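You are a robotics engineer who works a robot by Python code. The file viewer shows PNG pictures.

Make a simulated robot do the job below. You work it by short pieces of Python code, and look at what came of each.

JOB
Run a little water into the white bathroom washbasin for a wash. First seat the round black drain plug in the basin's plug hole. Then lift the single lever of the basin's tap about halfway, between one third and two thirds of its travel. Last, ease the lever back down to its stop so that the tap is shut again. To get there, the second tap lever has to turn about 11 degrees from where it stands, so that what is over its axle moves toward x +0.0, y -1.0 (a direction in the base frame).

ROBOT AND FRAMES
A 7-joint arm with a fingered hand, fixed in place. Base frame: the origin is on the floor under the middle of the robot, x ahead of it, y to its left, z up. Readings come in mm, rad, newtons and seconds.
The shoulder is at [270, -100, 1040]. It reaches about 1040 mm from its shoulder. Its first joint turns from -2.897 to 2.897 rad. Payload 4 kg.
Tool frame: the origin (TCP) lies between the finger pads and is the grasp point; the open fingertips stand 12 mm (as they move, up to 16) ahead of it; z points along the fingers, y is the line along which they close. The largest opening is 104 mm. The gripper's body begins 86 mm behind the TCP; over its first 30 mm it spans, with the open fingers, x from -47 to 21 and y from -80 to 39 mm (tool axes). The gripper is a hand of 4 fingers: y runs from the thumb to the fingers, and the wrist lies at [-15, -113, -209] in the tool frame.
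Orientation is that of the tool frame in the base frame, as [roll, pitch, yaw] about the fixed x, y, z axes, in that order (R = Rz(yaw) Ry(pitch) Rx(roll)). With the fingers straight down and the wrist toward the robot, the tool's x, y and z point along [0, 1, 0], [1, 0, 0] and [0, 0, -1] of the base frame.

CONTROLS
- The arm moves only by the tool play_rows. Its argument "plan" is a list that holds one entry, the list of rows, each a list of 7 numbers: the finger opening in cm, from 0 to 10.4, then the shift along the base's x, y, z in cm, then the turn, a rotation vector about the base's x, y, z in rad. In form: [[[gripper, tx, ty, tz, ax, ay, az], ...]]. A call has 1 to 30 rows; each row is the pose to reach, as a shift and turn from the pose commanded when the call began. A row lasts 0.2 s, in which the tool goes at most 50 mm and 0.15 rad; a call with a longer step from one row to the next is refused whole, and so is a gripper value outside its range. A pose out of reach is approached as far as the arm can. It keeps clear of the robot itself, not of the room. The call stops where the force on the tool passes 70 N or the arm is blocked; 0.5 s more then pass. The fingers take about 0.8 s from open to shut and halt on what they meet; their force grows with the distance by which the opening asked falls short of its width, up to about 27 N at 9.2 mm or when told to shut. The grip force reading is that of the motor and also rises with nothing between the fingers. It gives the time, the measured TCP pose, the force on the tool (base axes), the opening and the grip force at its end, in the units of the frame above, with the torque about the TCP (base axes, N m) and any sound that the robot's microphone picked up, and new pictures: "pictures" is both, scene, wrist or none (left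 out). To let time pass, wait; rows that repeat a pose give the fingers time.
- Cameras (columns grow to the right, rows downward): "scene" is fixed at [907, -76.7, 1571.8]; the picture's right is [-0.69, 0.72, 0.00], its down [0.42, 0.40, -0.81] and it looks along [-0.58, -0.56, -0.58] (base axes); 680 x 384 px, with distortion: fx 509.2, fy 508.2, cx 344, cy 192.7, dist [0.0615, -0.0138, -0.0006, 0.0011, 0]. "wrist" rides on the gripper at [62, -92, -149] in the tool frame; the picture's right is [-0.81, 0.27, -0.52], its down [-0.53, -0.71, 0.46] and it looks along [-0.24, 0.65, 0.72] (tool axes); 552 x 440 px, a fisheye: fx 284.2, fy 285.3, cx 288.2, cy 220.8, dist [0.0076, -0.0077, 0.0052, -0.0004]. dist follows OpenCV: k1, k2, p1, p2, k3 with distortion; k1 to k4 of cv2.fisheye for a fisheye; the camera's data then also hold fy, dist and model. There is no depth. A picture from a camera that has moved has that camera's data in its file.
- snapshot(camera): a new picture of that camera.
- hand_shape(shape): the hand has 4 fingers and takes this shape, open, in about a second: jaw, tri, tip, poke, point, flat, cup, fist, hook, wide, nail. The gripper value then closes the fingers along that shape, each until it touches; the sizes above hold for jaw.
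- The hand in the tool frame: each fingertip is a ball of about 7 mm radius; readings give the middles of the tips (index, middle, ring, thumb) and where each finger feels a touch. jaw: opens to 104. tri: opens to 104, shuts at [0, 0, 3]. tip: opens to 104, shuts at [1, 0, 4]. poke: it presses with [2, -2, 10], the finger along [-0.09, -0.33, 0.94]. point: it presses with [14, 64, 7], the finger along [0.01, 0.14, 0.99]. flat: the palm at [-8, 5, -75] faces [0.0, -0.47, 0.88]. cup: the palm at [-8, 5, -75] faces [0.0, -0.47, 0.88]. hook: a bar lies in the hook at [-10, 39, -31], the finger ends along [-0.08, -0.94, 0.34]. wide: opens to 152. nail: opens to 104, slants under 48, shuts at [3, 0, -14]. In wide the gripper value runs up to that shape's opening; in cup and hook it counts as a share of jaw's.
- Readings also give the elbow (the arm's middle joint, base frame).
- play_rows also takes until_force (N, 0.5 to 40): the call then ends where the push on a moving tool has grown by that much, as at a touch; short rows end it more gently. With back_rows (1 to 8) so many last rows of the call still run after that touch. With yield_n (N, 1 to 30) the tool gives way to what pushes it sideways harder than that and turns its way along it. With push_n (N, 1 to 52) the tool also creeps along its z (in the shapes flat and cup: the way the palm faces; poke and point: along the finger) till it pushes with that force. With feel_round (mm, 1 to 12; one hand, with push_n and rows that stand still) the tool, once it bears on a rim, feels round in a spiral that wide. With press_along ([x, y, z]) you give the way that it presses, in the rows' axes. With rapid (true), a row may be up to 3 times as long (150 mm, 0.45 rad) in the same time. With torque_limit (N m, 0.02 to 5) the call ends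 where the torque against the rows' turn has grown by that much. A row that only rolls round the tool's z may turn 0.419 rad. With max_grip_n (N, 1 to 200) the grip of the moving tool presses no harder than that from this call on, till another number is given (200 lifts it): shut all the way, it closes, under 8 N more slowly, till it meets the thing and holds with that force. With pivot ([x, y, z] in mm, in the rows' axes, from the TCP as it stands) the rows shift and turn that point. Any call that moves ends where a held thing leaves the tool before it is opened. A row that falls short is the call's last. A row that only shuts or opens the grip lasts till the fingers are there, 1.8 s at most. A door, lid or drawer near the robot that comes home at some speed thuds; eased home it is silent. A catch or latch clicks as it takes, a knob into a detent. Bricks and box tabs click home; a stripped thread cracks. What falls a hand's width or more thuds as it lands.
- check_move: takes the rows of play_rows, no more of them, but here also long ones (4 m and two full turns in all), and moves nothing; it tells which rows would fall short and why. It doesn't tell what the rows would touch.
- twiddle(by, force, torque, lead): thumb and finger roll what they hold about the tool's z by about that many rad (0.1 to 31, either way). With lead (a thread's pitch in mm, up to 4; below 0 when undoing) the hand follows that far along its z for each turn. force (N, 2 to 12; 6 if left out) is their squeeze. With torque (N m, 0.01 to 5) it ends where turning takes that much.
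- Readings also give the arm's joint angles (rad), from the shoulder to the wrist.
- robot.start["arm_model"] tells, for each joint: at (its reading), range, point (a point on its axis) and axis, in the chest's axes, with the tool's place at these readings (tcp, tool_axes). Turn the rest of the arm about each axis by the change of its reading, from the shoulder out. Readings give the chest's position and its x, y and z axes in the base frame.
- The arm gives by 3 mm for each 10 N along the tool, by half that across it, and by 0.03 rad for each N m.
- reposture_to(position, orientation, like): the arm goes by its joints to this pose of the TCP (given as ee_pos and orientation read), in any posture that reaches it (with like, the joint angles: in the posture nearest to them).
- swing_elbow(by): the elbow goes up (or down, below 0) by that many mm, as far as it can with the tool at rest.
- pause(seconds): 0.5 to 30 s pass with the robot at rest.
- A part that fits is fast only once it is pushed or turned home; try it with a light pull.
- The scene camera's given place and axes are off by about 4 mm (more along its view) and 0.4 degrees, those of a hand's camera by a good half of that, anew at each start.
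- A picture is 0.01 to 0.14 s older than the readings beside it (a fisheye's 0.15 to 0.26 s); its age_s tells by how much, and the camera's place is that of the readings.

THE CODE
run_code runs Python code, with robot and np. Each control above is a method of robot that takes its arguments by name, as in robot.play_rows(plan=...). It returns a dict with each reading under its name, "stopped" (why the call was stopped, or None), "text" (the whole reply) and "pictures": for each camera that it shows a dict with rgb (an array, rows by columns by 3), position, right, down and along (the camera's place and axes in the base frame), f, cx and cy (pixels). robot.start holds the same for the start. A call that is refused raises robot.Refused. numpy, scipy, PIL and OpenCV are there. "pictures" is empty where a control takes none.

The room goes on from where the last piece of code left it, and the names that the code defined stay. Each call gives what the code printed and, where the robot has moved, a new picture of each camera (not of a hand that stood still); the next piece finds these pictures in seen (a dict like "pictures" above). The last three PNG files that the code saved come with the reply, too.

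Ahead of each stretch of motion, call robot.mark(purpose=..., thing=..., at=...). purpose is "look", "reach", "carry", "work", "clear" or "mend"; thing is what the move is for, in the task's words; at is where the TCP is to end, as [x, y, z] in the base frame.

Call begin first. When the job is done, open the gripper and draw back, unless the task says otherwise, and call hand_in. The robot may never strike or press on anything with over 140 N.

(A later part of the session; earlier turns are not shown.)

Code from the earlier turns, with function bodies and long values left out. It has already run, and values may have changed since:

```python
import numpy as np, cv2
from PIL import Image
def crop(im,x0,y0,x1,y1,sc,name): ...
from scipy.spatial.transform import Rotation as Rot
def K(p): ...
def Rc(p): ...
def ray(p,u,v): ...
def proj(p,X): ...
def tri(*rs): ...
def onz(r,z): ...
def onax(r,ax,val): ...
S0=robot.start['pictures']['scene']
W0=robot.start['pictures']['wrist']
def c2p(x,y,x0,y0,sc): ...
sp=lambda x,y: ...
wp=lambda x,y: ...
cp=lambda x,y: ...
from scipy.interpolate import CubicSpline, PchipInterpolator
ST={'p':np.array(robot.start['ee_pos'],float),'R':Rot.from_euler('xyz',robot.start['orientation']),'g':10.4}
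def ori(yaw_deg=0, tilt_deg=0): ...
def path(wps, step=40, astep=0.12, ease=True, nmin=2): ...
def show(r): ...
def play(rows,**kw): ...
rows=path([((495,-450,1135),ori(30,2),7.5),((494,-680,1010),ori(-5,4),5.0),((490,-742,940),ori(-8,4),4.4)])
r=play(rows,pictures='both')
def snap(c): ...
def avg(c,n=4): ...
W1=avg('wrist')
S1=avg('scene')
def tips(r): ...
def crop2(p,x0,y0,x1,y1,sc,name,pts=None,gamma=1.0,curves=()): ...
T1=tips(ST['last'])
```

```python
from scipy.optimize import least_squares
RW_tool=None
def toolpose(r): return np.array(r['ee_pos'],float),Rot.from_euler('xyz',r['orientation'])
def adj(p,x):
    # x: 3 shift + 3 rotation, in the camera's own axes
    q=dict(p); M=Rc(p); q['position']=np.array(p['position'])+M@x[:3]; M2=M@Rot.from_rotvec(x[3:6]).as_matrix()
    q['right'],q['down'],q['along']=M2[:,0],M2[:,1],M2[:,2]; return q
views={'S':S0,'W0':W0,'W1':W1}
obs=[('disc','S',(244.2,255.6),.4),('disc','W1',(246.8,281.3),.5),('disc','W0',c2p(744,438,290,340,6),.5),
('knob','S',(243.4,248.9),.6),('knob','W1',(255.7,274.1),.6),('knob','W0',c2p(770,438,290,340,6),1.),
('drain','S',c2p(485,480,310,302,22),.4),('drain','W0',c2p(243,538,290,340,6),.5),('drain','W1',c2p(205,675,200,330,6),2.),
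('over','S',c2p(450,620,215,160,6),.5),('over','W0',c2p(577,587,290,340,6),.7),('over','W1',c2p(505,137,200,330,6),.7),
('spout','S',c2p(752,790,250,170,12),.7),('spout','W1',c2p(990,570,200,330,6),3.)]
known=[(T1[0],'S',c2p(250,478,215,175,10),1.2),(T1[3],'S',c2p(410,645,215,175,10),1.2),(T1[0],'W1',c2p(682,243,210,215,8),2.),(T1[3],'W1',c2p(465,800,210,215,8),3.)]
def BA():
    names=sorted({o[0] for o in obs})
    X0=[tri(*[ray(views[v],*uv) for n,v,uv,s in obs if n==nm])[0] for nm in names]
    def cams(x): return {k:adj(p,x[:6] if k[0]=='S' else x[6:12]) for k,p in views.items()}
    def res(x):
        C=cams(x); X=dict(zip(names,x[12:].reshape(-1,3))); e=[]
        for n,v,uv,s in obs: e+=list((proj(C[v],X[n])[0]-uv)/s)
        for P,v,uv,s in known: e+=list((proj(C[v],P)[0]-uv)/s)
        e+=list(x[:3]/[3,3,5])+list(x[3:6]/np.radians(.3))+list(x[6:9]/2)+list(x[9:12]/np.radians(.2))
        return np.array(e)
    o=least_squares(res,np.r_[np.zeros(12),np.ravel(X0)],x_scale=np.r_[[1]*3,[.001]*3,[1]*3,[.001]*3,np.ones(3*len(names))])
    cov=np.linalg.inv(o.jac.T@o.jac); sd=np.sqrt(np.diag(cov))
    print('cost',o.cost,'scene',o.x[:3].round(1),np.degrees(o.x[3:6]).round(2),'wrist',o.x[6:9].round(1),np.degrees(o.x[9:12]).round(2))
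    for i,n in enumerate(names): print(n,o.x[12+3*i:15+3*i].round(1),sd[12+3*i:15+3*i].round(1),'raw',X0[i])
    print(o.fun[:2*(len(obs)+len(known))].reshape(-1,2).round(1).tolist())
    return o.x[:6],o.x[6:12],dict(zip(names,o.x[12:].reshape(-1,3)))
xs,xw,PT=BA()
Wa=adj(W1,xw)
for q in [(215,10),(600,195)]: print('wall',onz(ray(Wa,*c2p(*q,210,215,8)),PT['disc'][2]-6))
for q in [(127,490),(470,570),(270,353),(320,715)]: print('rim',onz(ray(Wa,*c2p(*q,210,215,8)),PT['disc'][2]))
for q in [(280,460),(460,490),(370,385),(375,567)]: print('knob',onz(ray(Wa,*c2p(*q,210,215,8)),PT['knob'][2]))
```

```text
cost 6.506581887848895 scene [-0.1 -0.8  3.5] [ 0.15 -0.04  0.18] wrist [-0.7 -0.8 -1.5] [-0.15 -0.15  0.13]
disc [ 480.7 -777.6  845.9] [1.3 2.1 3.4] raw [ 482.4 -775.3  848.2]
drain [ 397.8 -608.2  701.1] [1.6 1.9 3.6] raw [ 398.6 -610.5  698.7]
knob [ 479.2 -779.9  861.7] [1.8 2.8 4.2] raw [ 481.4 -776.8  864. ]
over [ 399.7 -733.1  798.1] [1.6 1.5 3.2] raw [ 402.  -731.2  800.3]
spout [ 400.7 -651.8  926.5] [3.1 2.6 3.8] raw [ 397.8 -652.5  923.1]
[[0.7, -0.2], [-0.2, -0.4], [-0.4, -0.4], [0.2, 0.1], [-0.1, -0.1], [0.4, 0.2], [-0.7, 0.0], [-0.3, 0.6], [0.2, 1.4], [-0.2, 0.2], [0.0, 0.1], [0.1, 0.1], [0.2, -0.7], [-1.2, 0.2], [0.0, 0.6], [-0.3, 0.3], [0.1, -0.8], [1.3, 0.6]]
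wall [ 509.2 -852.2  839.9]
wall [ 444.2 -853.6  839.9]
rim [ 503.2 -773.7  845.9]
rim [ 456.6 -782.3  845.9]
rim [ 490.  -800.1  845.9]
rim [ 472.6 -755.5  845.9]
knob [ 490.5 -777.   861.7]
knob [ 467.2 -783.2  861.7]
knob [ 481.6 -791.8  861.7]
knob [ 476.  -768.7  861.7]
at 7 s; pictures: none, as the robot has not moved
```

```python
robot.mark(purpose='reach',thing='round black drain plug',at=[481,-777,868])
rows=path([((483,-772,912),ori(-8,2.5),4.4),((481.5,-777,888),ori(-8,2),4.4)],step=25)
print(len(rows))
r=play(rows)
W2=avg('wrist');S2=avg('scene');T2=tips(r);print(T2.round(1))
crop2(adj(W2,xw),210,225,330,345,8,'a.png',[T2[0],T2[3],PT['disc'],PT['knob']],0.7)
crop2(adj(S2,xs),215,195,295,275,12,'b.png',[T2[0],T2[3],PT['disc'],PT['knob']],0.7)
```

```text
4
time_s: 7.9
ee_pos: [480.2, -778.2, 890.1]
orientation: [3.103, 0.004, -0.138]
force: [-0.2, 0.4, -0.4]
torque: [-0.01, -0.02, 0.02]
width: 45.1
gripper_force: 0.0
shape: tip
fingertips: [[-0.3, 29.2, 4.5], [-8.2, -4.0, -46.6], [-25.1, -7.1, -55.2], [-0.6, -30.2, 2.9]]
joint angles: [0.96, 0.726, -0.354, 1.681, -0.581, 0.199, 1.089]
elbow: [435.9, -358.3, 1328.9]
joints allow a turn about the tool's z of: [2.094, -2.793]
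chest position: [271.3, -3.7, 1038.7]
chest axes: [[1.0, 0.0, -0.0015], [0.0, 1.0, 0.0023], [0.0015, -0.0023, 1.0]]
cmd [ 481.5 -777.   888. ]
[[ 475.9 -807.2  886.7]
 [ 473.1 -771.4  936.5]
 [ 456.8 -765.6  945.1]
 [ 483.7 -748.3  886. ]]
at 8 s; pictures: scene, wrist, a.png, b.png
```

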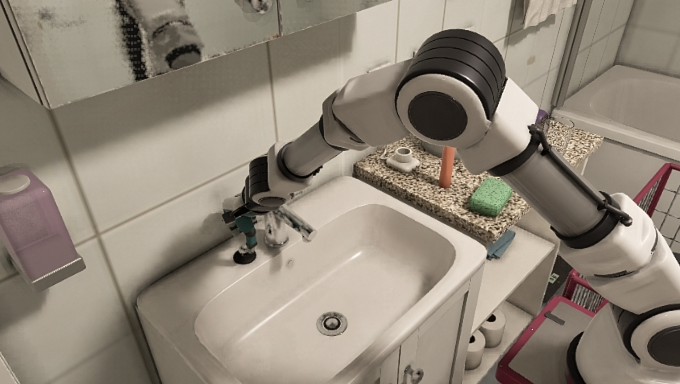

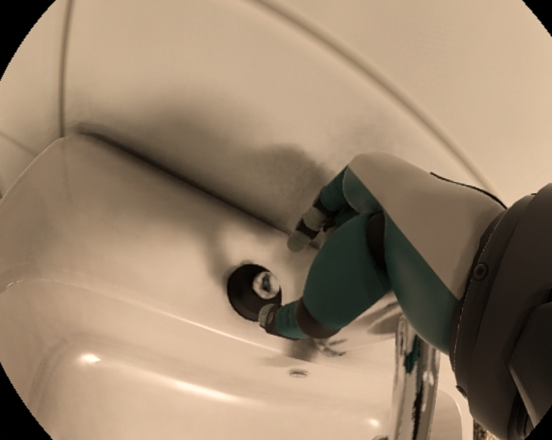

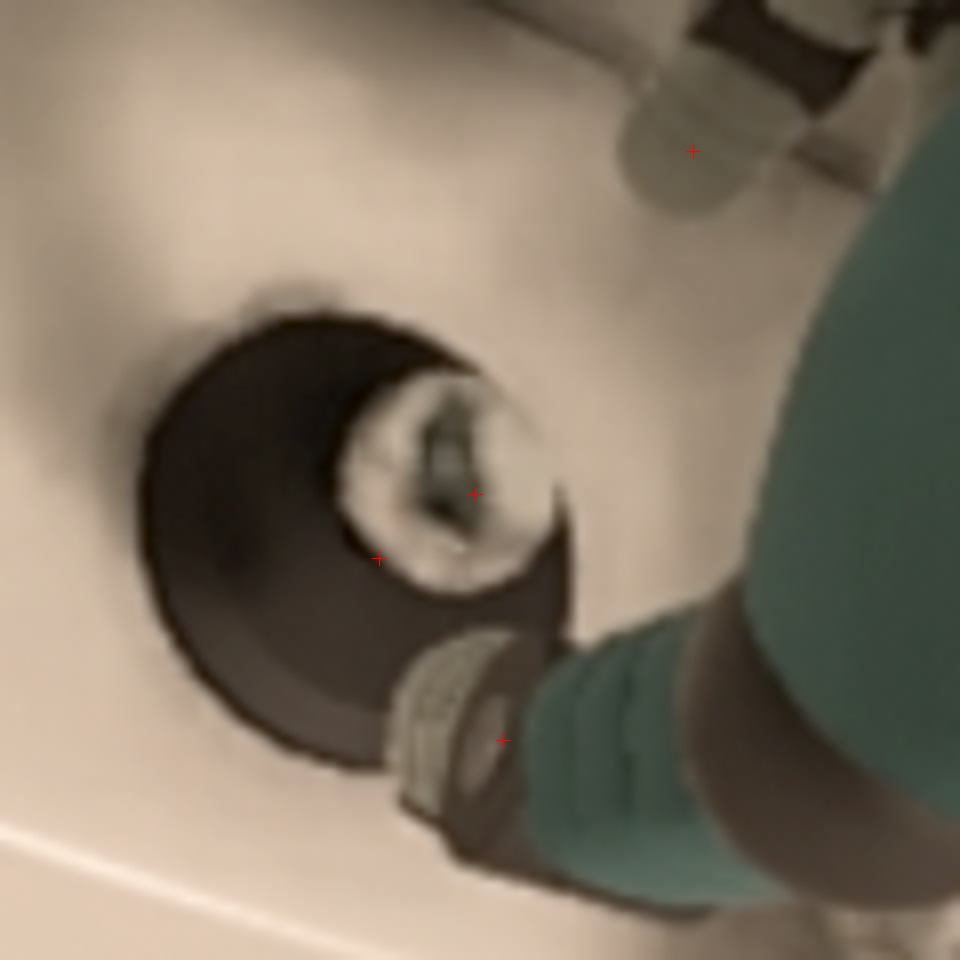

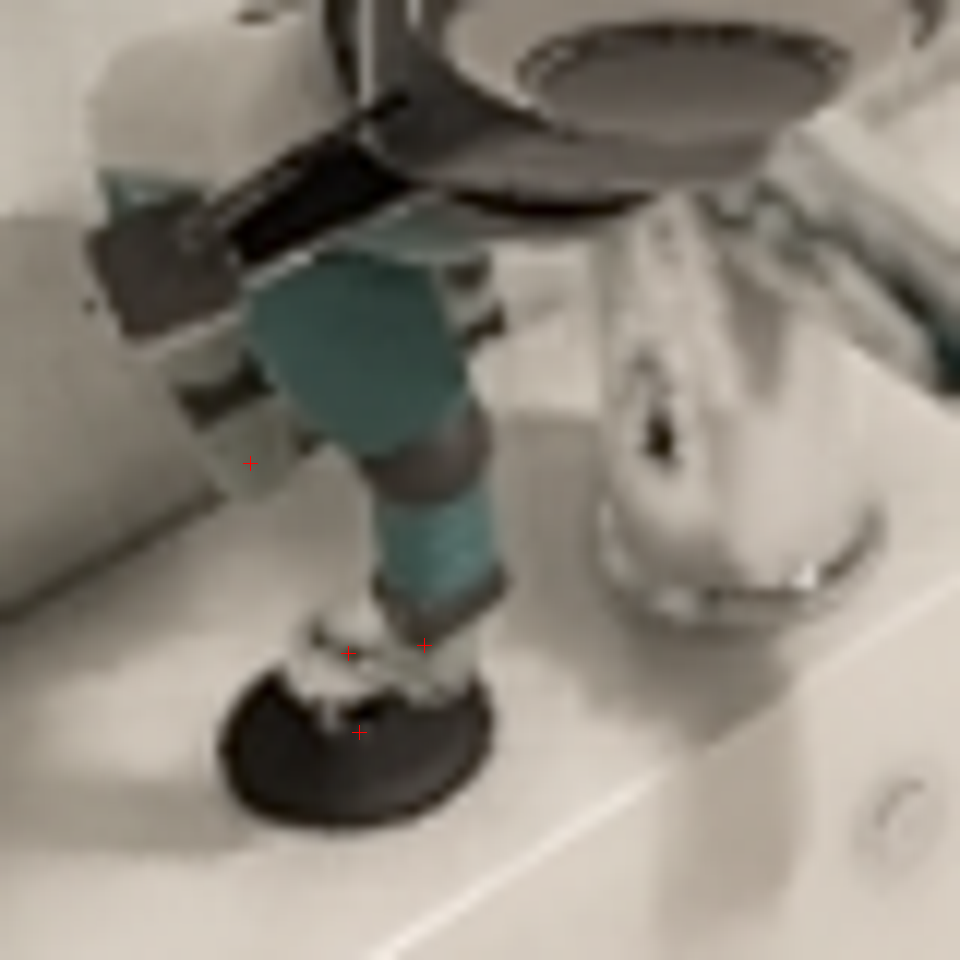

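```python
print({k:v for k,v in W2.items() if k!='rgb'})
rr=robot.snapshot(camera='wrist'); print(rr['text'])
def fit_dark(p,box,thr,excl):
    x0,y0,x1,y1=box; sc=8
    g=cv2.resize(p['rgb'][y0:y1,x0:x1].mean(2).astype(np.float32),None,fx=sc,fy=sc,interpolation=cv2.INTER_CUBIC)
    cs,_=cv2.findContours((g<thr).astype(np.uint8),cv2.RETR_EXTERNAL,cv2.CHAIN_APPROX_NONE)
    pts=np.concatenate([c[:,0] for c in cs]).astype(float); pts=(pts+.5)/sc-.5+[x0,y0]
    return pts[[excl(*q) for q in pts]]
e1=fit_dark(W1,(220,252,275,308),75,lambda u,v: np.hypot(u-255.7,v-274.1)>14.5 and np.hypot(u-246.8,v-281.3)<26 and np.hypot(u-246.8,v-281.3)>18)
e2=fit_dark(W2,(222,258,286,326),65,lambda u,v: np.hypot(u-265.6,v-284.8)>17 and 23<np.hypot(u-254.2,v-292.4)<32 and not(u>256 and v>300))
es=fit_dark(S0,(228,243,260,268),100,lambda u,v: np.hypot(u-243.4,v-248.9)>7.5 )
for e in(e1,e2,es): print(len(e),cv2.fitEllipse(e.astype(np.float32)))
views['W2']=W2
obs=[o for o in obs if not(o[0]=='disc' and o[1] in('W1','S'))]
obs+=[('disc','W1',cv2.fitEllipse(e1.astype(np.float32))[0],.5),('disc','W2',cv2.fitEllipse(e2.astype(np.float32))[0],.5),('disc','S',cv2.fitEllipse(es.astype(np.float32))[0],.4),('knob','W2',c2p(448,482,210,225,8),.6),('over','W2',(298.7,373.5),1.)]
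xs,xw,PT=BA()
crop2(W2,270,330,450,440,6,'a.png',[PT['over']],0.7)
```

```text
{'position': array([ 554.8, -690. , 1033.7]), 'right': array([-0.8352, -0.1421,  0.5312]), 'down': array([-0.4356,  0.7605, -0.4815]), 'along': array([-0.3356, -0.6335, -0.6972]), 'f': 284.2, 'cx': 288.2, 'cy': 220.8, 'fy': 285.3, 'dist': array([ 0.0076, -0.0077,  0.0052, -0.0004]), 'model': 'fisheye', 'age_s': 0.251}
taken
808 ((246.67079162597656, 280.935791015625), (40.733795166015625, 47.72472381591797), 143.04525756835938)
790 ((253.4586181640625, 292.24493408203125), (51.443477630615234, 61.31686019897461), 141.9368896484375)
387 ((245.7612762451172, 252.7132110595703), (19.72538185119629, 29.34627342224121), 48.42263412475586)
cost 39.004452567913496 scene [ 0.1 -0.9 -0.1] [ 0.06 -0.16 -0.24] wrist [ 1.2 -0.3 -2.6] [-0.06 -0.36  0.28]
disc [ 481.1 -778.5  845. ] [1.2 1.8 2.9] raw [ 481.8 -775.2  850.7]
drain [ 397.9 -608.   697.4] [1.5 1.9 3.5] raw [ 398.6 -610.5  698.7]
knob [ 477.4 -783.8  854.8] [1.6 2.3 3.6] raw [ 481.1 -778.3  863. ]
over [ 398.7 -734.7  794.1] [1.5 1.3 2.8] raw [ 401.1 -733.7  798.3]
spout [ 403.  -650.9  926.6] [3.1 2.6 3.8] raw [ 397.8 -652.5  923.1]
[[1.0, -0.6], [1.6, -0.8], [-2.5, -0.7], [-0.2, 1.0], [-0.6, -0.3], [-0.7, 0.4], [-0.4, 1.1], [1.0, -1.2], [-0.1, 0.6], [-1.6, -1.1], [0.5, -1.4], [-2.3, 0.3], [-2.1, -1.3], [3.4, 1.4], [-2.0, 3.1], [1.3, 0.1], [0.3, 1.0], [1.0, -0.8], [0.5, -1.0], [-0.6, -0.9], [0.7, 0.3]]
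at 8 s; pictures: a.png
```

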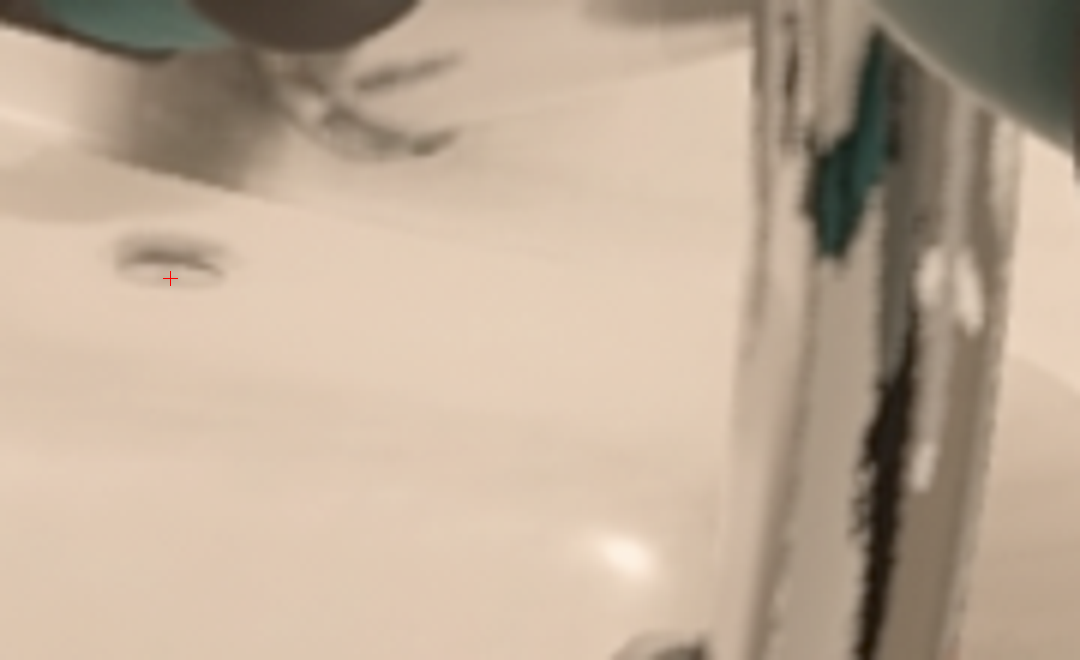

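```python
obs=[o for o in obs if not(o[0]=='disc' and o[1]=='S')]+[('disc','S',(244.2,255.6),.4)]
def BA():
    names=sorted({o[0] for o in obs}); wv=[k for k in views if k[0]=='W']; n0=12+6*len(wv)
    X0=[tri(*[ray(views[v],*uv) for n,v,uv,s in obs if n==nm])[0] for nm in names]
    def cams(x): return {k:adj(p,x[:6] if k[0]=='S' else x[6:12]+x[12+6*wv.index(k):18+6*wv.index(k)]) for k,p in views.items()}
    sg=np.r_[[3,3,5],[np.radians(.3)]*3,[2]*3,[np.radians(.2)]*3,np.tile([.4,.4,.4,.002,.002,.002],len(wv))]
    def res(x):
        C=cams(x); X=dict(zip(names,x[n0:].reshape(-1,3))); e=[]
        for n,v,uv,s in obs: e+=list((proj(C[v],X[n])[0]-uv)/s)
        for P,v,uv,s in known: e+=list((proj(C[v],P)[0]-uv)/s)
        if 'disc' in X: e+=list((X['disc'][:2]-X['knob'][:2])/.7)
        e+=list(x[:n0]/sg)
        return np.array(e)
    o=least_squares(res,np.r_[np.zeros(n0),np.ravel(X0)],x_scale=np.r_[sg,np.ones(3*len(names))])
    cov=np.linalg.inv(o.jac.T@o.jac); sd=np.sqrt(np.diag(cov))
    print('cost',o.cost,'scene',o.x[:3].round(1),np.degrees(o.x[3:6]).round(2),'wrist',o.x[6:9].round(1),np.degrees(o.x[9:12]).round(2))
    for i,n in enumerate(names): print(n,o.x[n0+3*i:n0+3+3*i].round(1),sd[n0+3*i:n0+3+3*i].round(1),'raw',X0[i])
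    print([(ob[0],ob[1],e) for ob,e in zip(obs,o.fun[:2*len(obs)].reshape(-1,2).round(1).tolist()) if max(map(abs,e))>1.2])
    return o.x[:6],o.x[6:12],dict(zip(names,o.x[n0:].reshape(-1,3))),cams(o.x)
xs,xw,PT,CAM=BA()
```

```text
cost 10.898732242256036 scene [-0.1 -0.9  2.6] [ 0.12 -0.07  0.14] wrist [ 0.3 -0.3 -1.5] [-0.1  -0.2   0.15]
disc [ 480.4 -779.8  842.7] [1.4 2.1 3.4] raw [ 482.3 -777.   847. ]
drain [ 397.4 -608.9  699.1] [1.8 2.  3.7] raw [ 398.6 -610.5  698.7]
knob [ 480.  -779.8  861.9] [1.5 2.1 3.3] raw [ 481.1 -778.3  863. ]
over [ 399.  -734.7  795.6] [1.7 1.5 3.1] raw [ 401.1 -733.7  798.3]
spout [ 400.9 -652.1  925.9] [3.2 2.6 3.8] raw [ 397.8 -652.5  923.1]
[('drain', 'W1', [0.2, 1.3]), ('spout', 'W1', [-1.3, 0.2])]
at 8 s; pictures: none, as the robot has not moved
```

```python
robot.mark(purpose='reach',thing='round black drain plug',at=[480,-779,866])
rows=path([((481.7,-778,863.5),ori(-8,2),3.8)],step=12)
rows.append([0.0]+rows[-1][1:])
print(len(rows))
r=play(rows,max_grip_n=12)
W3=avg('wrist');S3=avg('scene');T3=tips(r);print(T3.round(1))
crop2(W3,215,235,335,355,8,'a.png',[T3[0],T3[3],PT['disc'],PT['knob']],0.7)
crop2(adj(S3,xs),215,195,295,275,12,'b.png',[T3[0],T3[3],PT['disc'],PT['knob']],0.7)
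```

```text
4
time_s: 10.6
ee_pos: [480.8, -777.6, 864.3]
orientation: [3.101, 0.006, -0.136]
force: [-0.8, -0.3, 0.1]
torque: [0.0, -0.02, 0.03]
width: 17.3
gripper_force: 11.8
shape: tip
fingertips: [[1.9, 14.5, 3.9], [-8.2, -2.9, -50.4], [-25.1, -7.4, -59.3], [0.3, -14.9, 2.7]]
touch: [[2.2, 10.3, 3.8], -, -, [0.7, -11.0, 2.0]]
joint angles: [0.93, 0.771, -0.394, 1.686, -0.576, 0.152, 1.115]
elbow: [450.5, -365.7, 1317.5]
joints allow a turn about the tool's z of: [2.269, -2.793]
chest position: [271.3, -3.7, 1038.7]
chest axes: [[1.0, 0.0, -0.0016], [0.0, 1.0, 0.0023], [0.0016, -0.0023, 1.0]]
cmd [ 481.7 -778.   863.5]
[[ 480.7 -792.4  861. ]
 [ 473.6 -771.6  914.6]
 [ 457.6 -764.5  923.4]
 [ 483.1 -763.   861. ]]
at 11 s; pictures: scene, wrist, a.png, b.png
```

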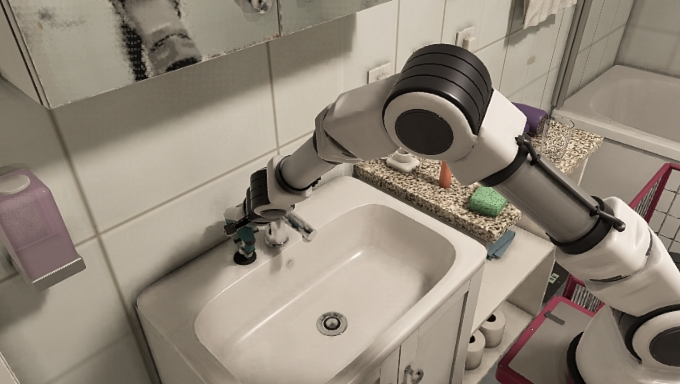

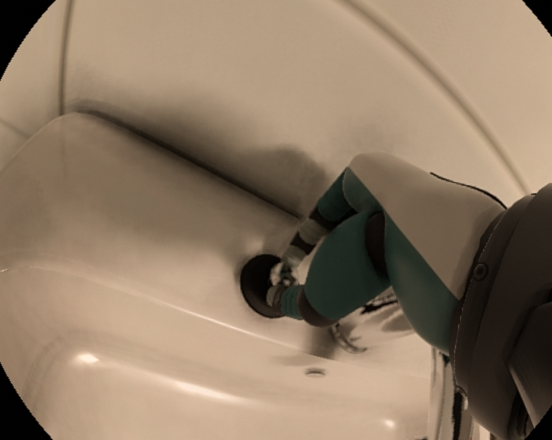

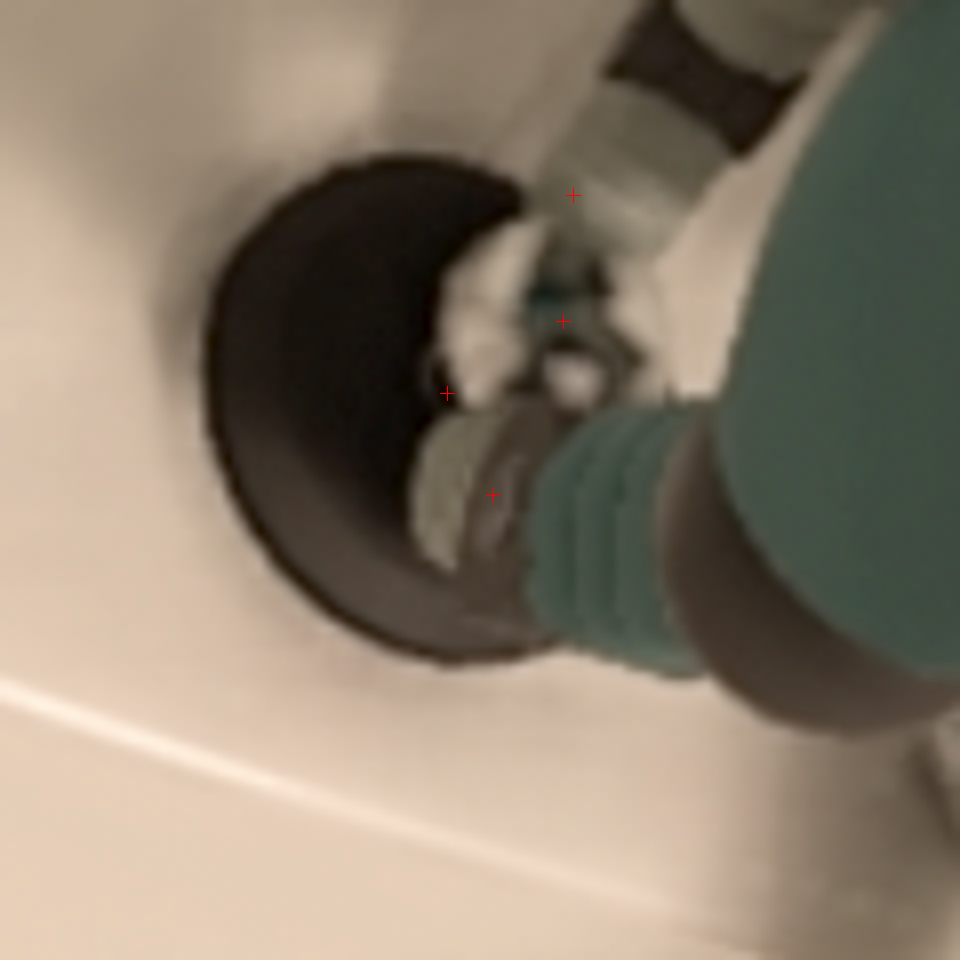

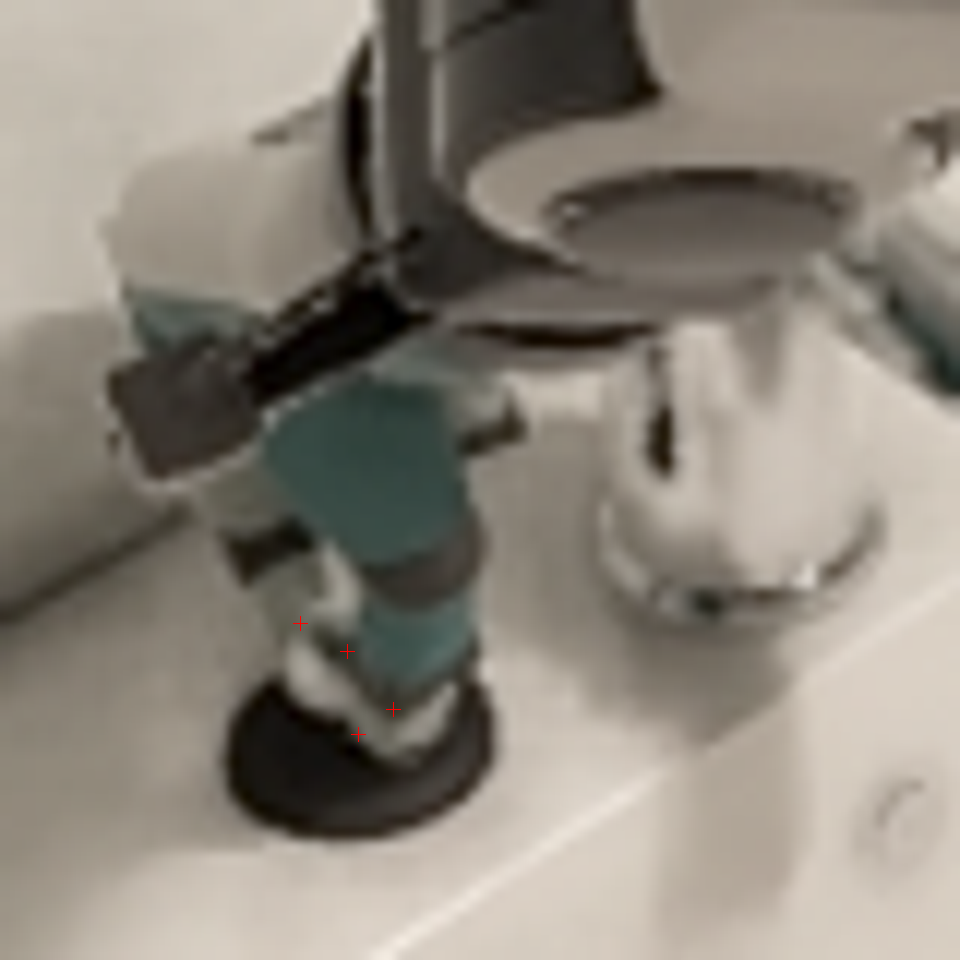

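```python
def boxpts(x,y,z,s=6):
    g=np.meshgrid(*[np.linspace(a,b,max(2,int((b-a)/s)+1)) for a,b in(x,y,z)]); return np.stack([q.ravel() for q in g],1)
HP=np.r_[boxpts((-47,24),(-80,41),(-129,-86)),boxpts((-40,20),(-45,41),(-86,-30))]
def segd(P,a,b):
    a=np.array(a,float);b=np.array(b,float);t=np.clip((P-a)@(b-a)/((b-a)@(b-a)),0,1);return np.linalg.norm(P-a-t[:,None]*(b-a),axis=1)
TAP=[((400,-770,840),(400,-770,975),24),((400,-770,922),(400,-662,926),15),((400,-670,920),(400,-670,905),11),((400,-770,990),(400,-695,1006),15)]
WP=np.array([(-15,-50,-129)])+np.linspace(0,1,12)[:,None]*np.array([(0,-63,-80)])
def clearance(rows):
    out=[]
    for l in rows:
        p=ST['p']+np.array(l[1:4])*10;R=Rot.from_rotvec(l[4:7])*ST['R']
        P=p+R.apply(HP);Q=p+R.apply(WP)
        out.append(int(min(min(segd(P,a,b).min()-r,segd(Q,a,b).min()-r-42) for a,b,r in TAP)))
    return out
ST['g']=0.0
rows=path([((484,-772,884),ori(-8,2),0),((489,-725,888),ori(-8,2),0),((488,-645,835),ori(-8,2),0)],step=22)
print(len(rows),clearance(rows)); print(robot.check_move(plan=[rows])['text'])
robot.mark(purpose='carry',thing='round black drain plug',at=[398,-608,722])
r=play(rows); r4=r
W4=avg('wrist');S4=avg('scene');T4=tips(r);print(T4.round(1))
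crop2(W4,215,235,345,425,6,'a.png',[T4[0],T4[3],PT['drain']],0.7)
crop2(adj(S4,xs),260,255,360,355,10,'b.png',[T4[0],T4[3],PT['drain']],0.7)
```

```text
10 [11, 12, 12, 13, 21, 22, 22, 25, 21, 21]
every row is in reach
fingertips at the last pose, as now bent (base frame): [[486.0, -658.0, 833.0], [478.0, -638.0, 887.0], [463.0, -631.0, 896.0], [488.0, -629.0, 833.0]]
time_s: 13.1
ee_pos: [486.3, -642.3, 837.4]
orientation: [3.101, 0.007, -0.138]
force: [-1.6, -0.2, -0.6]
torque: [0.01, 0.02, 0.01]
width: 16.7
gripper_force: 12.3
shape: tip
fingertips: [[-0.9, 14.0, 3.5], [-7.6, -1.9, -58.7], [-24.3, -4.1, -65.7], [1.3, -15.3, 3.0]]
touch: [[1.3, 9.7, 4.0], -, -, [0.9, -9.7, 3.1]]
joint angles: [0.482, 0.764, -0.773, 2.096, -0.478, -0.113, 1.244]
elbow: [535.2, -266.7, 1328.8]
joints allow a turn about the tool's z of: [3.142, -6.283]
chest position: [271.4, -3.3, 1038.7]
chest axes: [[1.0, 0.0, -0.0017], [0.0, 1.0, 0.0019], [0.0017, -0.0019, 1.0]]
cmd [ 488. -645.  835.]
[[ 483.4 -656.2  834.5]
 [ 479.8 -637.1  896. ]
 [ 463.6 -632.3  903. ]
 [ 489.6 -627.5  833.8]]
at 13 s; pictures: scene, wrist, a.png, b.png
```

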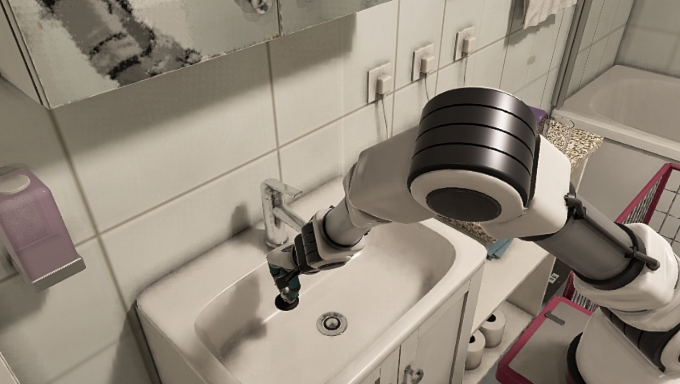

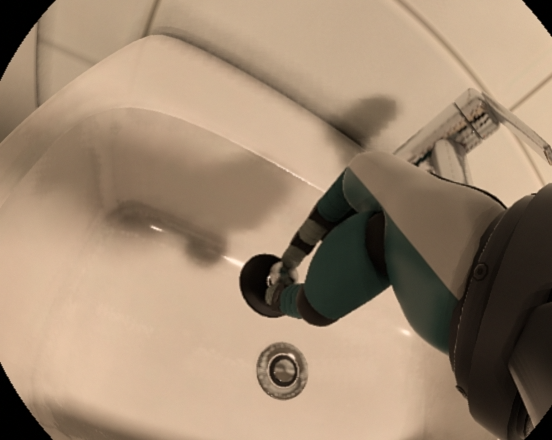

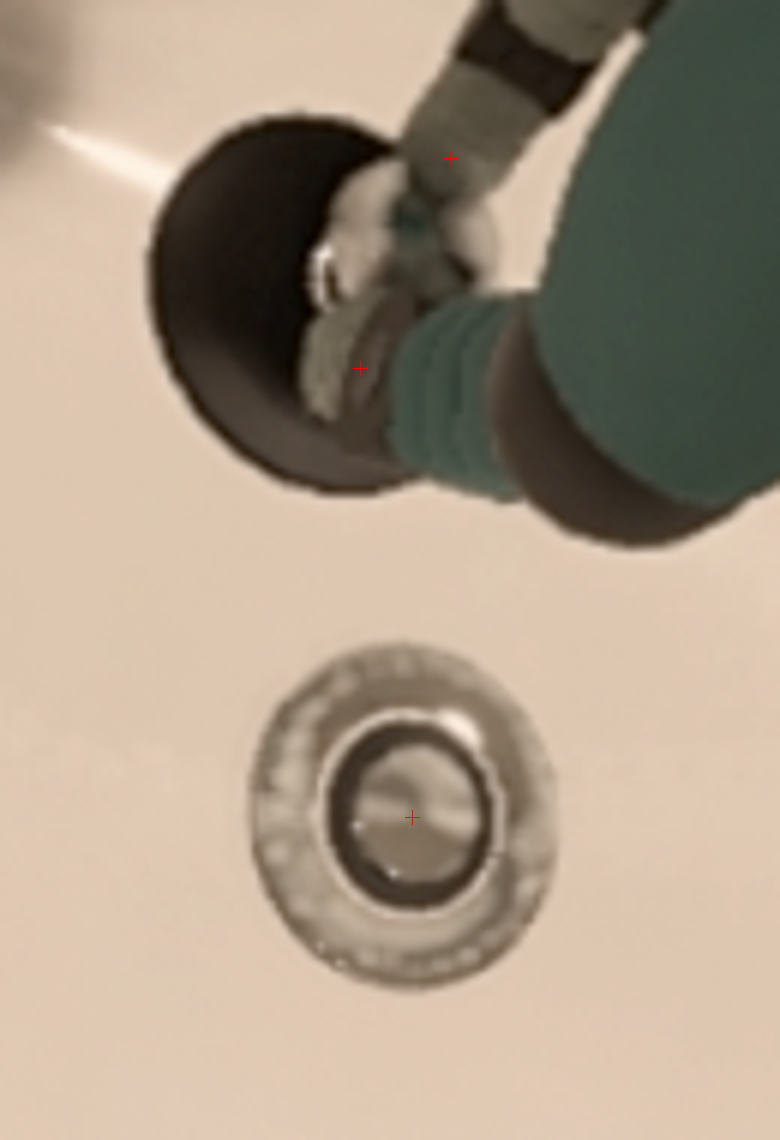

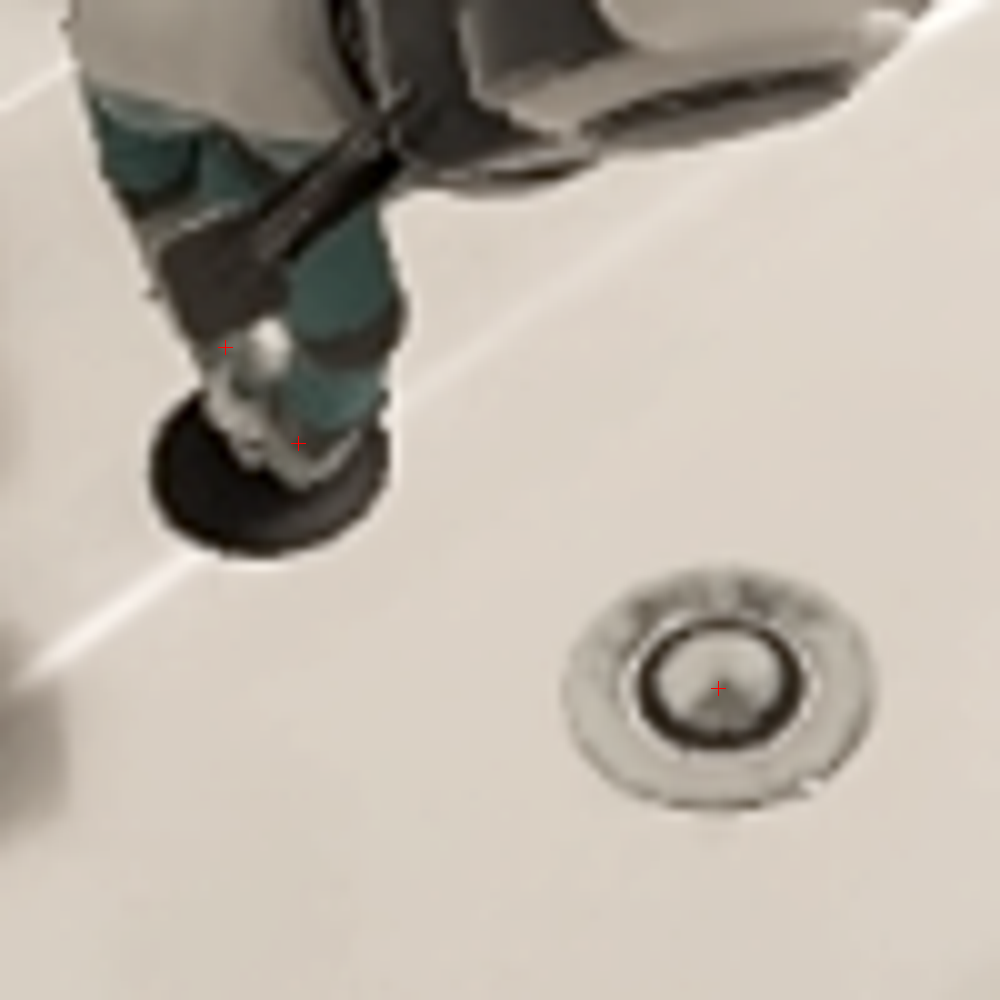

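```python
views['W4']=W4
obs=[o for o in obs if not(o[0]=='drain' and o[1]=='W1')]
obs+=[('drain','W4',c2p(410,815,215,235,6),.5),('drain','W1',c2p(205,690,200,330,6),2.5)]
obs=[o for o in obs if not(o[0]=='drain' and o[1]=='S')]+[('drain','S',c2p(720,685,260,255,10),.4)]
known+=[]
xs,xw,PT,CAM=BA()
# plug in the hand
e4=fit_dark(W4,(232,248,300,325),70,lambda u,v: (u<262 or (u<277 and (v>312 or v<259))) and np.hypot(u-268,v-286)>24)
print(cv2.fitEllipse(e4.astype(np.float32)))
def circ(c,r,n=(0,0,1)):
    n=np.array(n,float);n/=np.linalg.norm(n);a=np.cross(n,[1,0,0.]);a/=np.linalg.norm(a);b=np.cross(n,a);t=np.linspace(0,2*np.pi,60)
    return np.array(c)+r*(np.outer(np.cos(t),a)+np.outer(np.sin(t),b))
def fitcirc(p,e,z):
    Q=np.array([onz(ray(p,*q),z) for q in e[::4]])[:,:2]
    o=least_squares(lambda x:np.linalg.norm(Q-x[:2],axis=1)-x[2],np.r_[Q.mean(0),23],loss='soft_l1',f_scale=.3); return o.x.round(2),o.fun.std().round(2)
print('on rim',fitcirc(CAM['W1'],e1,PT['disc'][2]),fitcirc(CAM['W2'],e2,PT['disc'][2]))
for dz in(18,20,22,24): print(dz,fitcirc(CAM['W4'],e4,r4['ee_pos'][2]-dz), r4['ee_pos'])
print(tri(ray(CAM['W4'],*cv2.fitEllipse(e4.astype(np.float32))[0]),ray(CAM['S'],*c2p(271,460,260,255,10))))
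for q in [(250,810),(560,825),(395,642),(412,990),(328,810),(492,820)]: print(onz(ray(CAM['W4'],*c2p(*q,215,235,6)),PT['drain'][2]-1.5))
crop2(W4,390,70,552,200,8,'a.png',None,0.9)
```

```text
cost 10.389477493771253 scene [-0.  -1.1  1.3] [ 0.09 -0.05  0.26] wrist [ 0.4 -0.1 -1.2] [-0.06 -0.16  0.16]
disc [ 480.5 -779.8  843. ] [1.4 2.1 3.4] raw [ 482.3 -777.   847. ]
drain [ 398.6 -608.   700.5] [1.7 1.4 3.5] raw [ 399.3 -608.3  701.8]
knob [ 480.1 -779.8  862.2] [1.5 2.1 3.2] raw [ 481.1 -778.3  863. ]
over [ 399.  -734.9  795.5] [1.7 1.5 3.1] raw [ 401.1 -733.7  798.3]
spout [ 400.6 -652.3  925.4] [3.1 2.7 3.8] raw [ 397.8 -652.5  923.1]
[('spout', 'W1', [-1.4, 0.2])]
((269.07586669921875, 285.4405822753906), (56.142364501953125, 65.69808959960938), 147.1193084716797)
on rim (array([ 479.58, -780.52,   24.2 ]), np.float64(0.28)) (array([ 479.89, -780.65,   23.81]), np.float64(0.41))
18 (array([ 487.34, -641.  ,   23.41]), np.float64(0.26)) [486.3, -642.3, 837.4]
20 (array([ 486.45, -642.07,   23.69]), np.float64(0.26)) [486.3, -642.3, 837.4]
22 (array([ 485.55, -643.14,   23.98]), np.float64(0.26)) [486.3, -642.3, 837.4]
24 (array([ 484.64, -644.21,   24.27]), np.float64(0.27)) [486.3, -642.3, 837.4]
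(array([ 485. , -643.5,  812.7]), [0.3, 0.3])
[ 430.4 -601.7  699. ]
[ 364.2 -613.1  699. ]
[ 407.1 -640.8  699. ]
[ 391.9 -575.   699. ]
[ 415.1 -605.3  699. ]
[ 380. -611.  699.]
at 13 s; pictures: a.png
```

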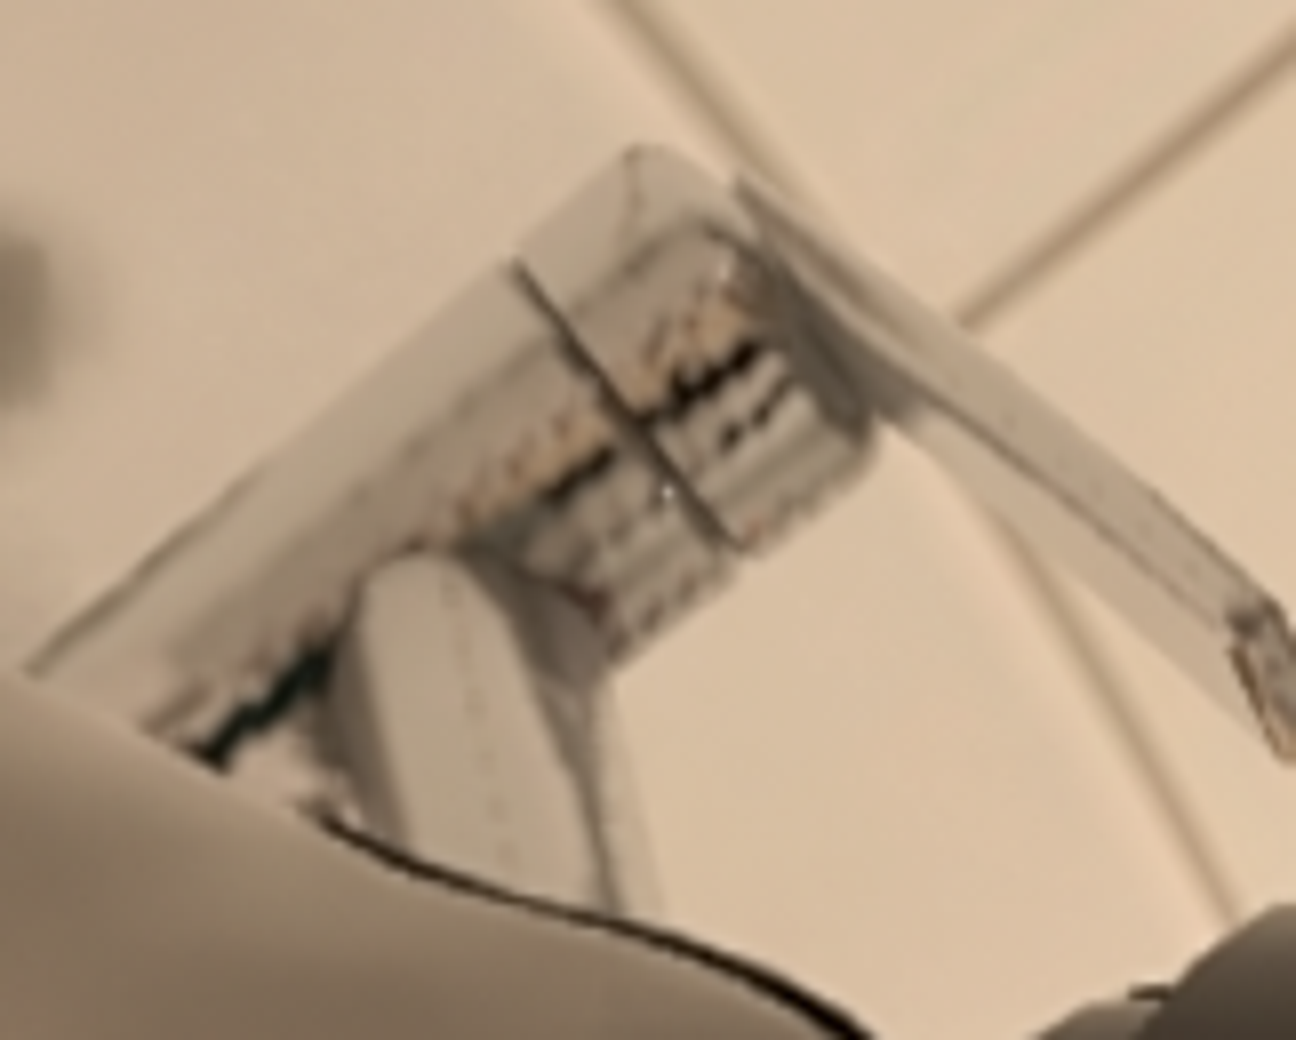

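```python
rows=path([((472,-610,790),ori(-8,2),0),((425,-605,760),ori(-8,2),0),((400,-608,746),ori(-8,2),0)],step=22)
print(len(rows),clearance(rows)); print(robot.check_move(plan=[rows])['text'])
robot.mark(purpose='carry',thing='round black drain plug',at=[399,-607,728])
r=play(rows); r5=r
W5=avg('wrist');S5=avg('scene');T5=tips(r);print(T5.round(1))
D=PT['drain']
crop2(adj(W5,xw),195,235,325,355,8,'a.png',[D],0.7,[circ(D-[0,0,1.5],33.7),circ(D,18)])
crop2(adj(S5,xs),295,270,375,350,12,'b.png',[T5[0],T5[3],D],0.7)
```

```text
9 [21, 18, 16, 15, 16, 22, 24, 26, 27]
every row is in reach
fingertips at the last pose, as now bent (base frame): [[396.0, -621.0, 744.0], [391.0, -602.0, 806.0], [374.0, -597.0, 813.0], [401.0, -592.0, 744.0]]
time_s: 15.4
ee_pos: [397.4, -607.5, 746.7]
orientation: [3.102, 0.005, -0.136]
force: [-0.3, 0.3, -1.1]
torque: [0.01, -0.04, -0.01]
width: 16.0
gripper_force: 11.8
shape: tip
fingertips: [[-0.9, 14.0, 3.5], [-7.6, -1.9, -58.7], [-24.3, -4.1, -65.7], [1.3, -15.3, 3.0]]
touch: [[1.3, 9.9, 3.5], -, -, [-0.9, -9.5, 2.7]]
joint angles: [0.52, 1.025, -0.864, 2.269, -0.433, -0.532, 1.274]
elbow: [582.6, -311.9, 1238.0]
joints allow a turn about the tool's z of: [3.491, -6.283]
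chest position: [271.4, -3.3, 1038.7]
chest axes: [[1.0, 0.0001, -0.0016], [-0.0001, 1.0, 0.002], [0.0016, -0.002, 1.0]]
cmd [ 400. -608.  746.]
[[ 394.6 -621.4  743.8]
 [ 390.7 -602.3  805.3]
 [ 374.6 -597.6  812.3]
 [ 400.7 -592.6  743.1]]
at 15 s; pictures: scene, wrist, a.png, b.png
```

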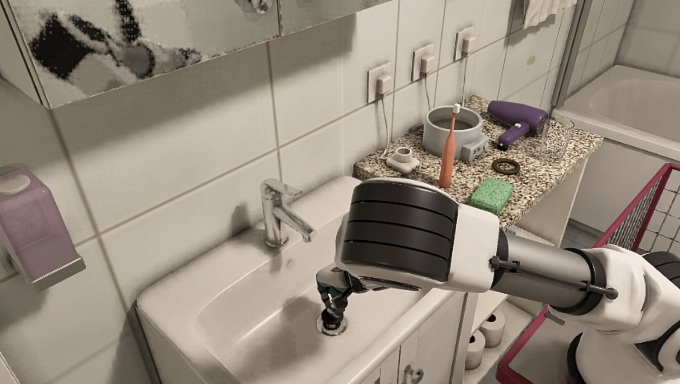

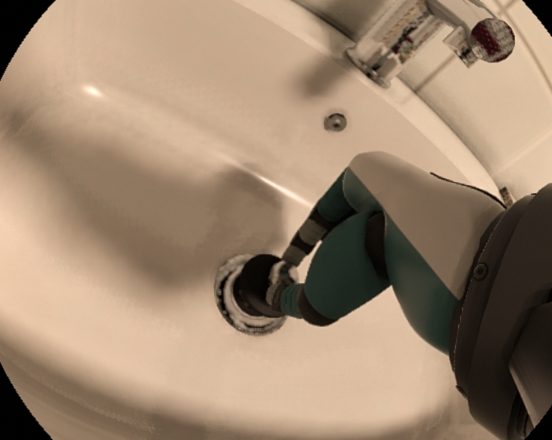

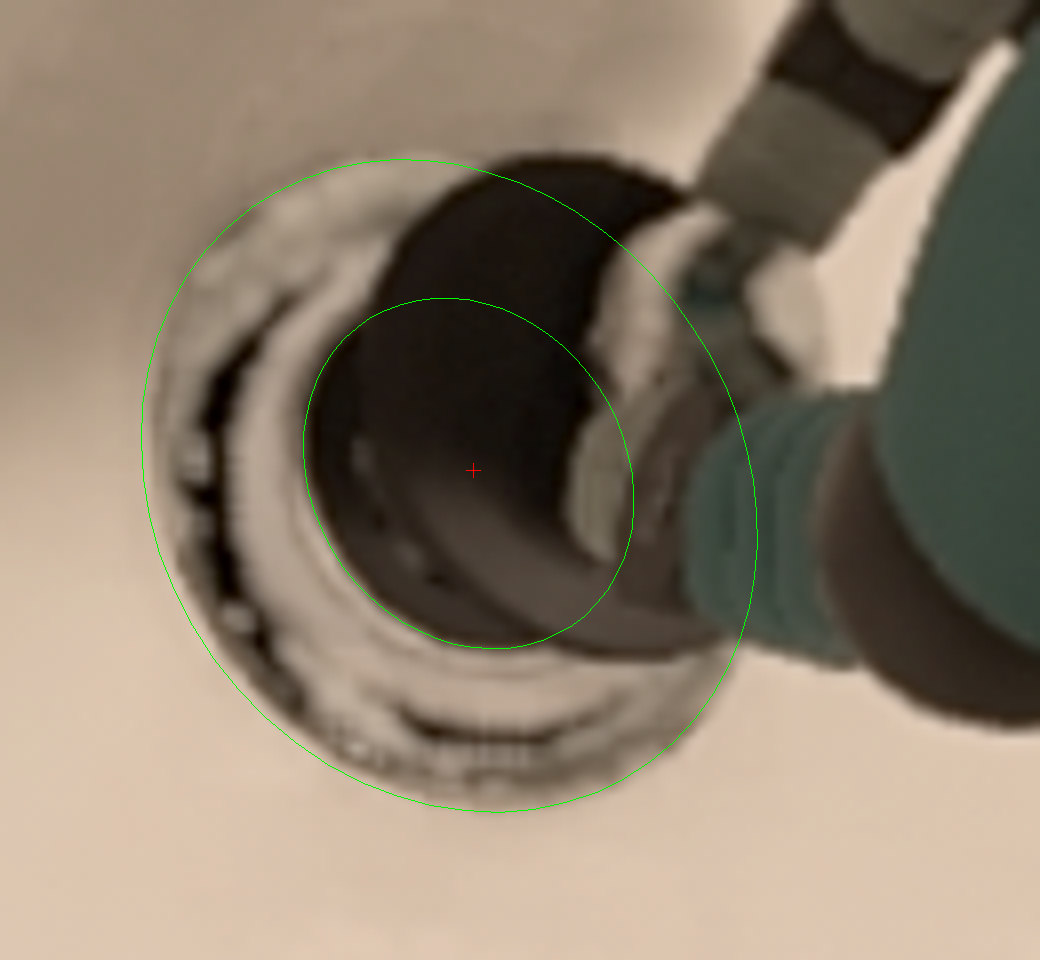

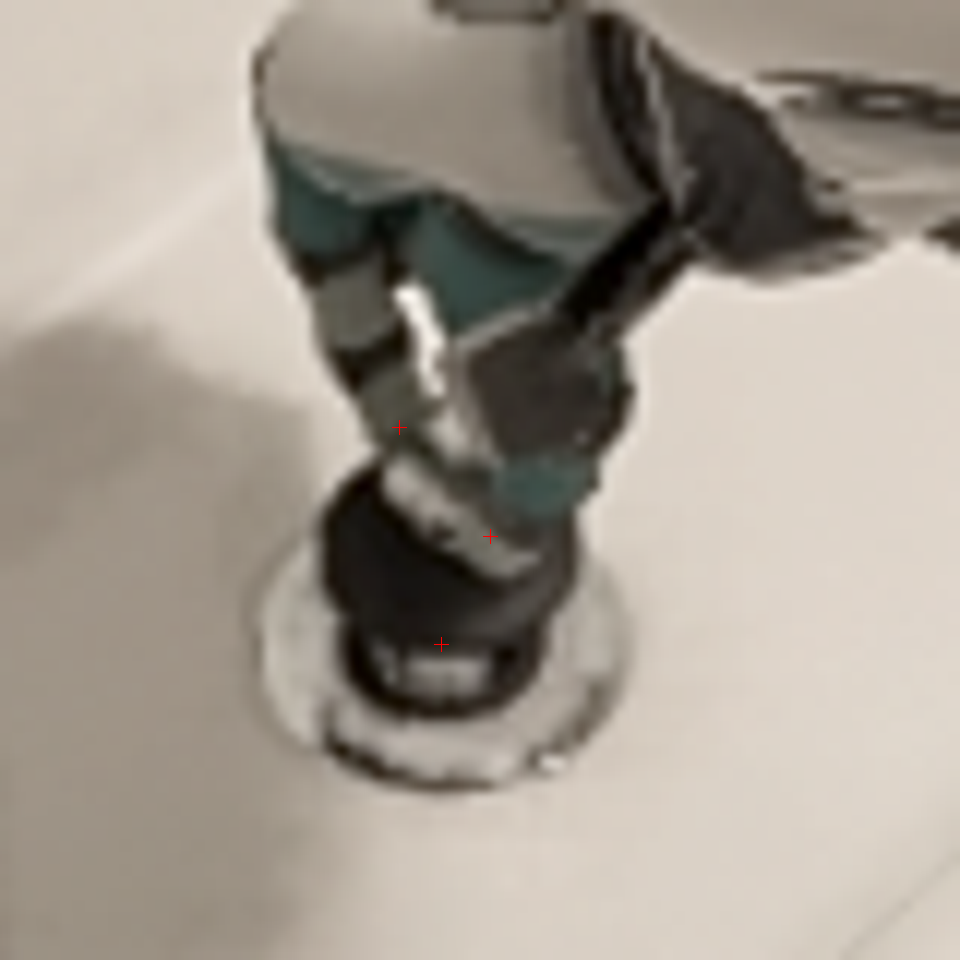

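```python
crop2(adj(W5,xw),310,0,530,145,6,'a.png',[PT['over'],PT['spout']],0.9)
crop2(S5,250,135,330,215,12,'b.png',None,1.3)
print(tri(ray(CAM['W4'],*c2p(965,322,390,70,8)),ray(CAM['S'],278,148.5)))
```

```text
(array([ 322. , -838.5, 1011.5]), [0.0, 0.0])
at 15 s; pictures: a.png, b.png
```

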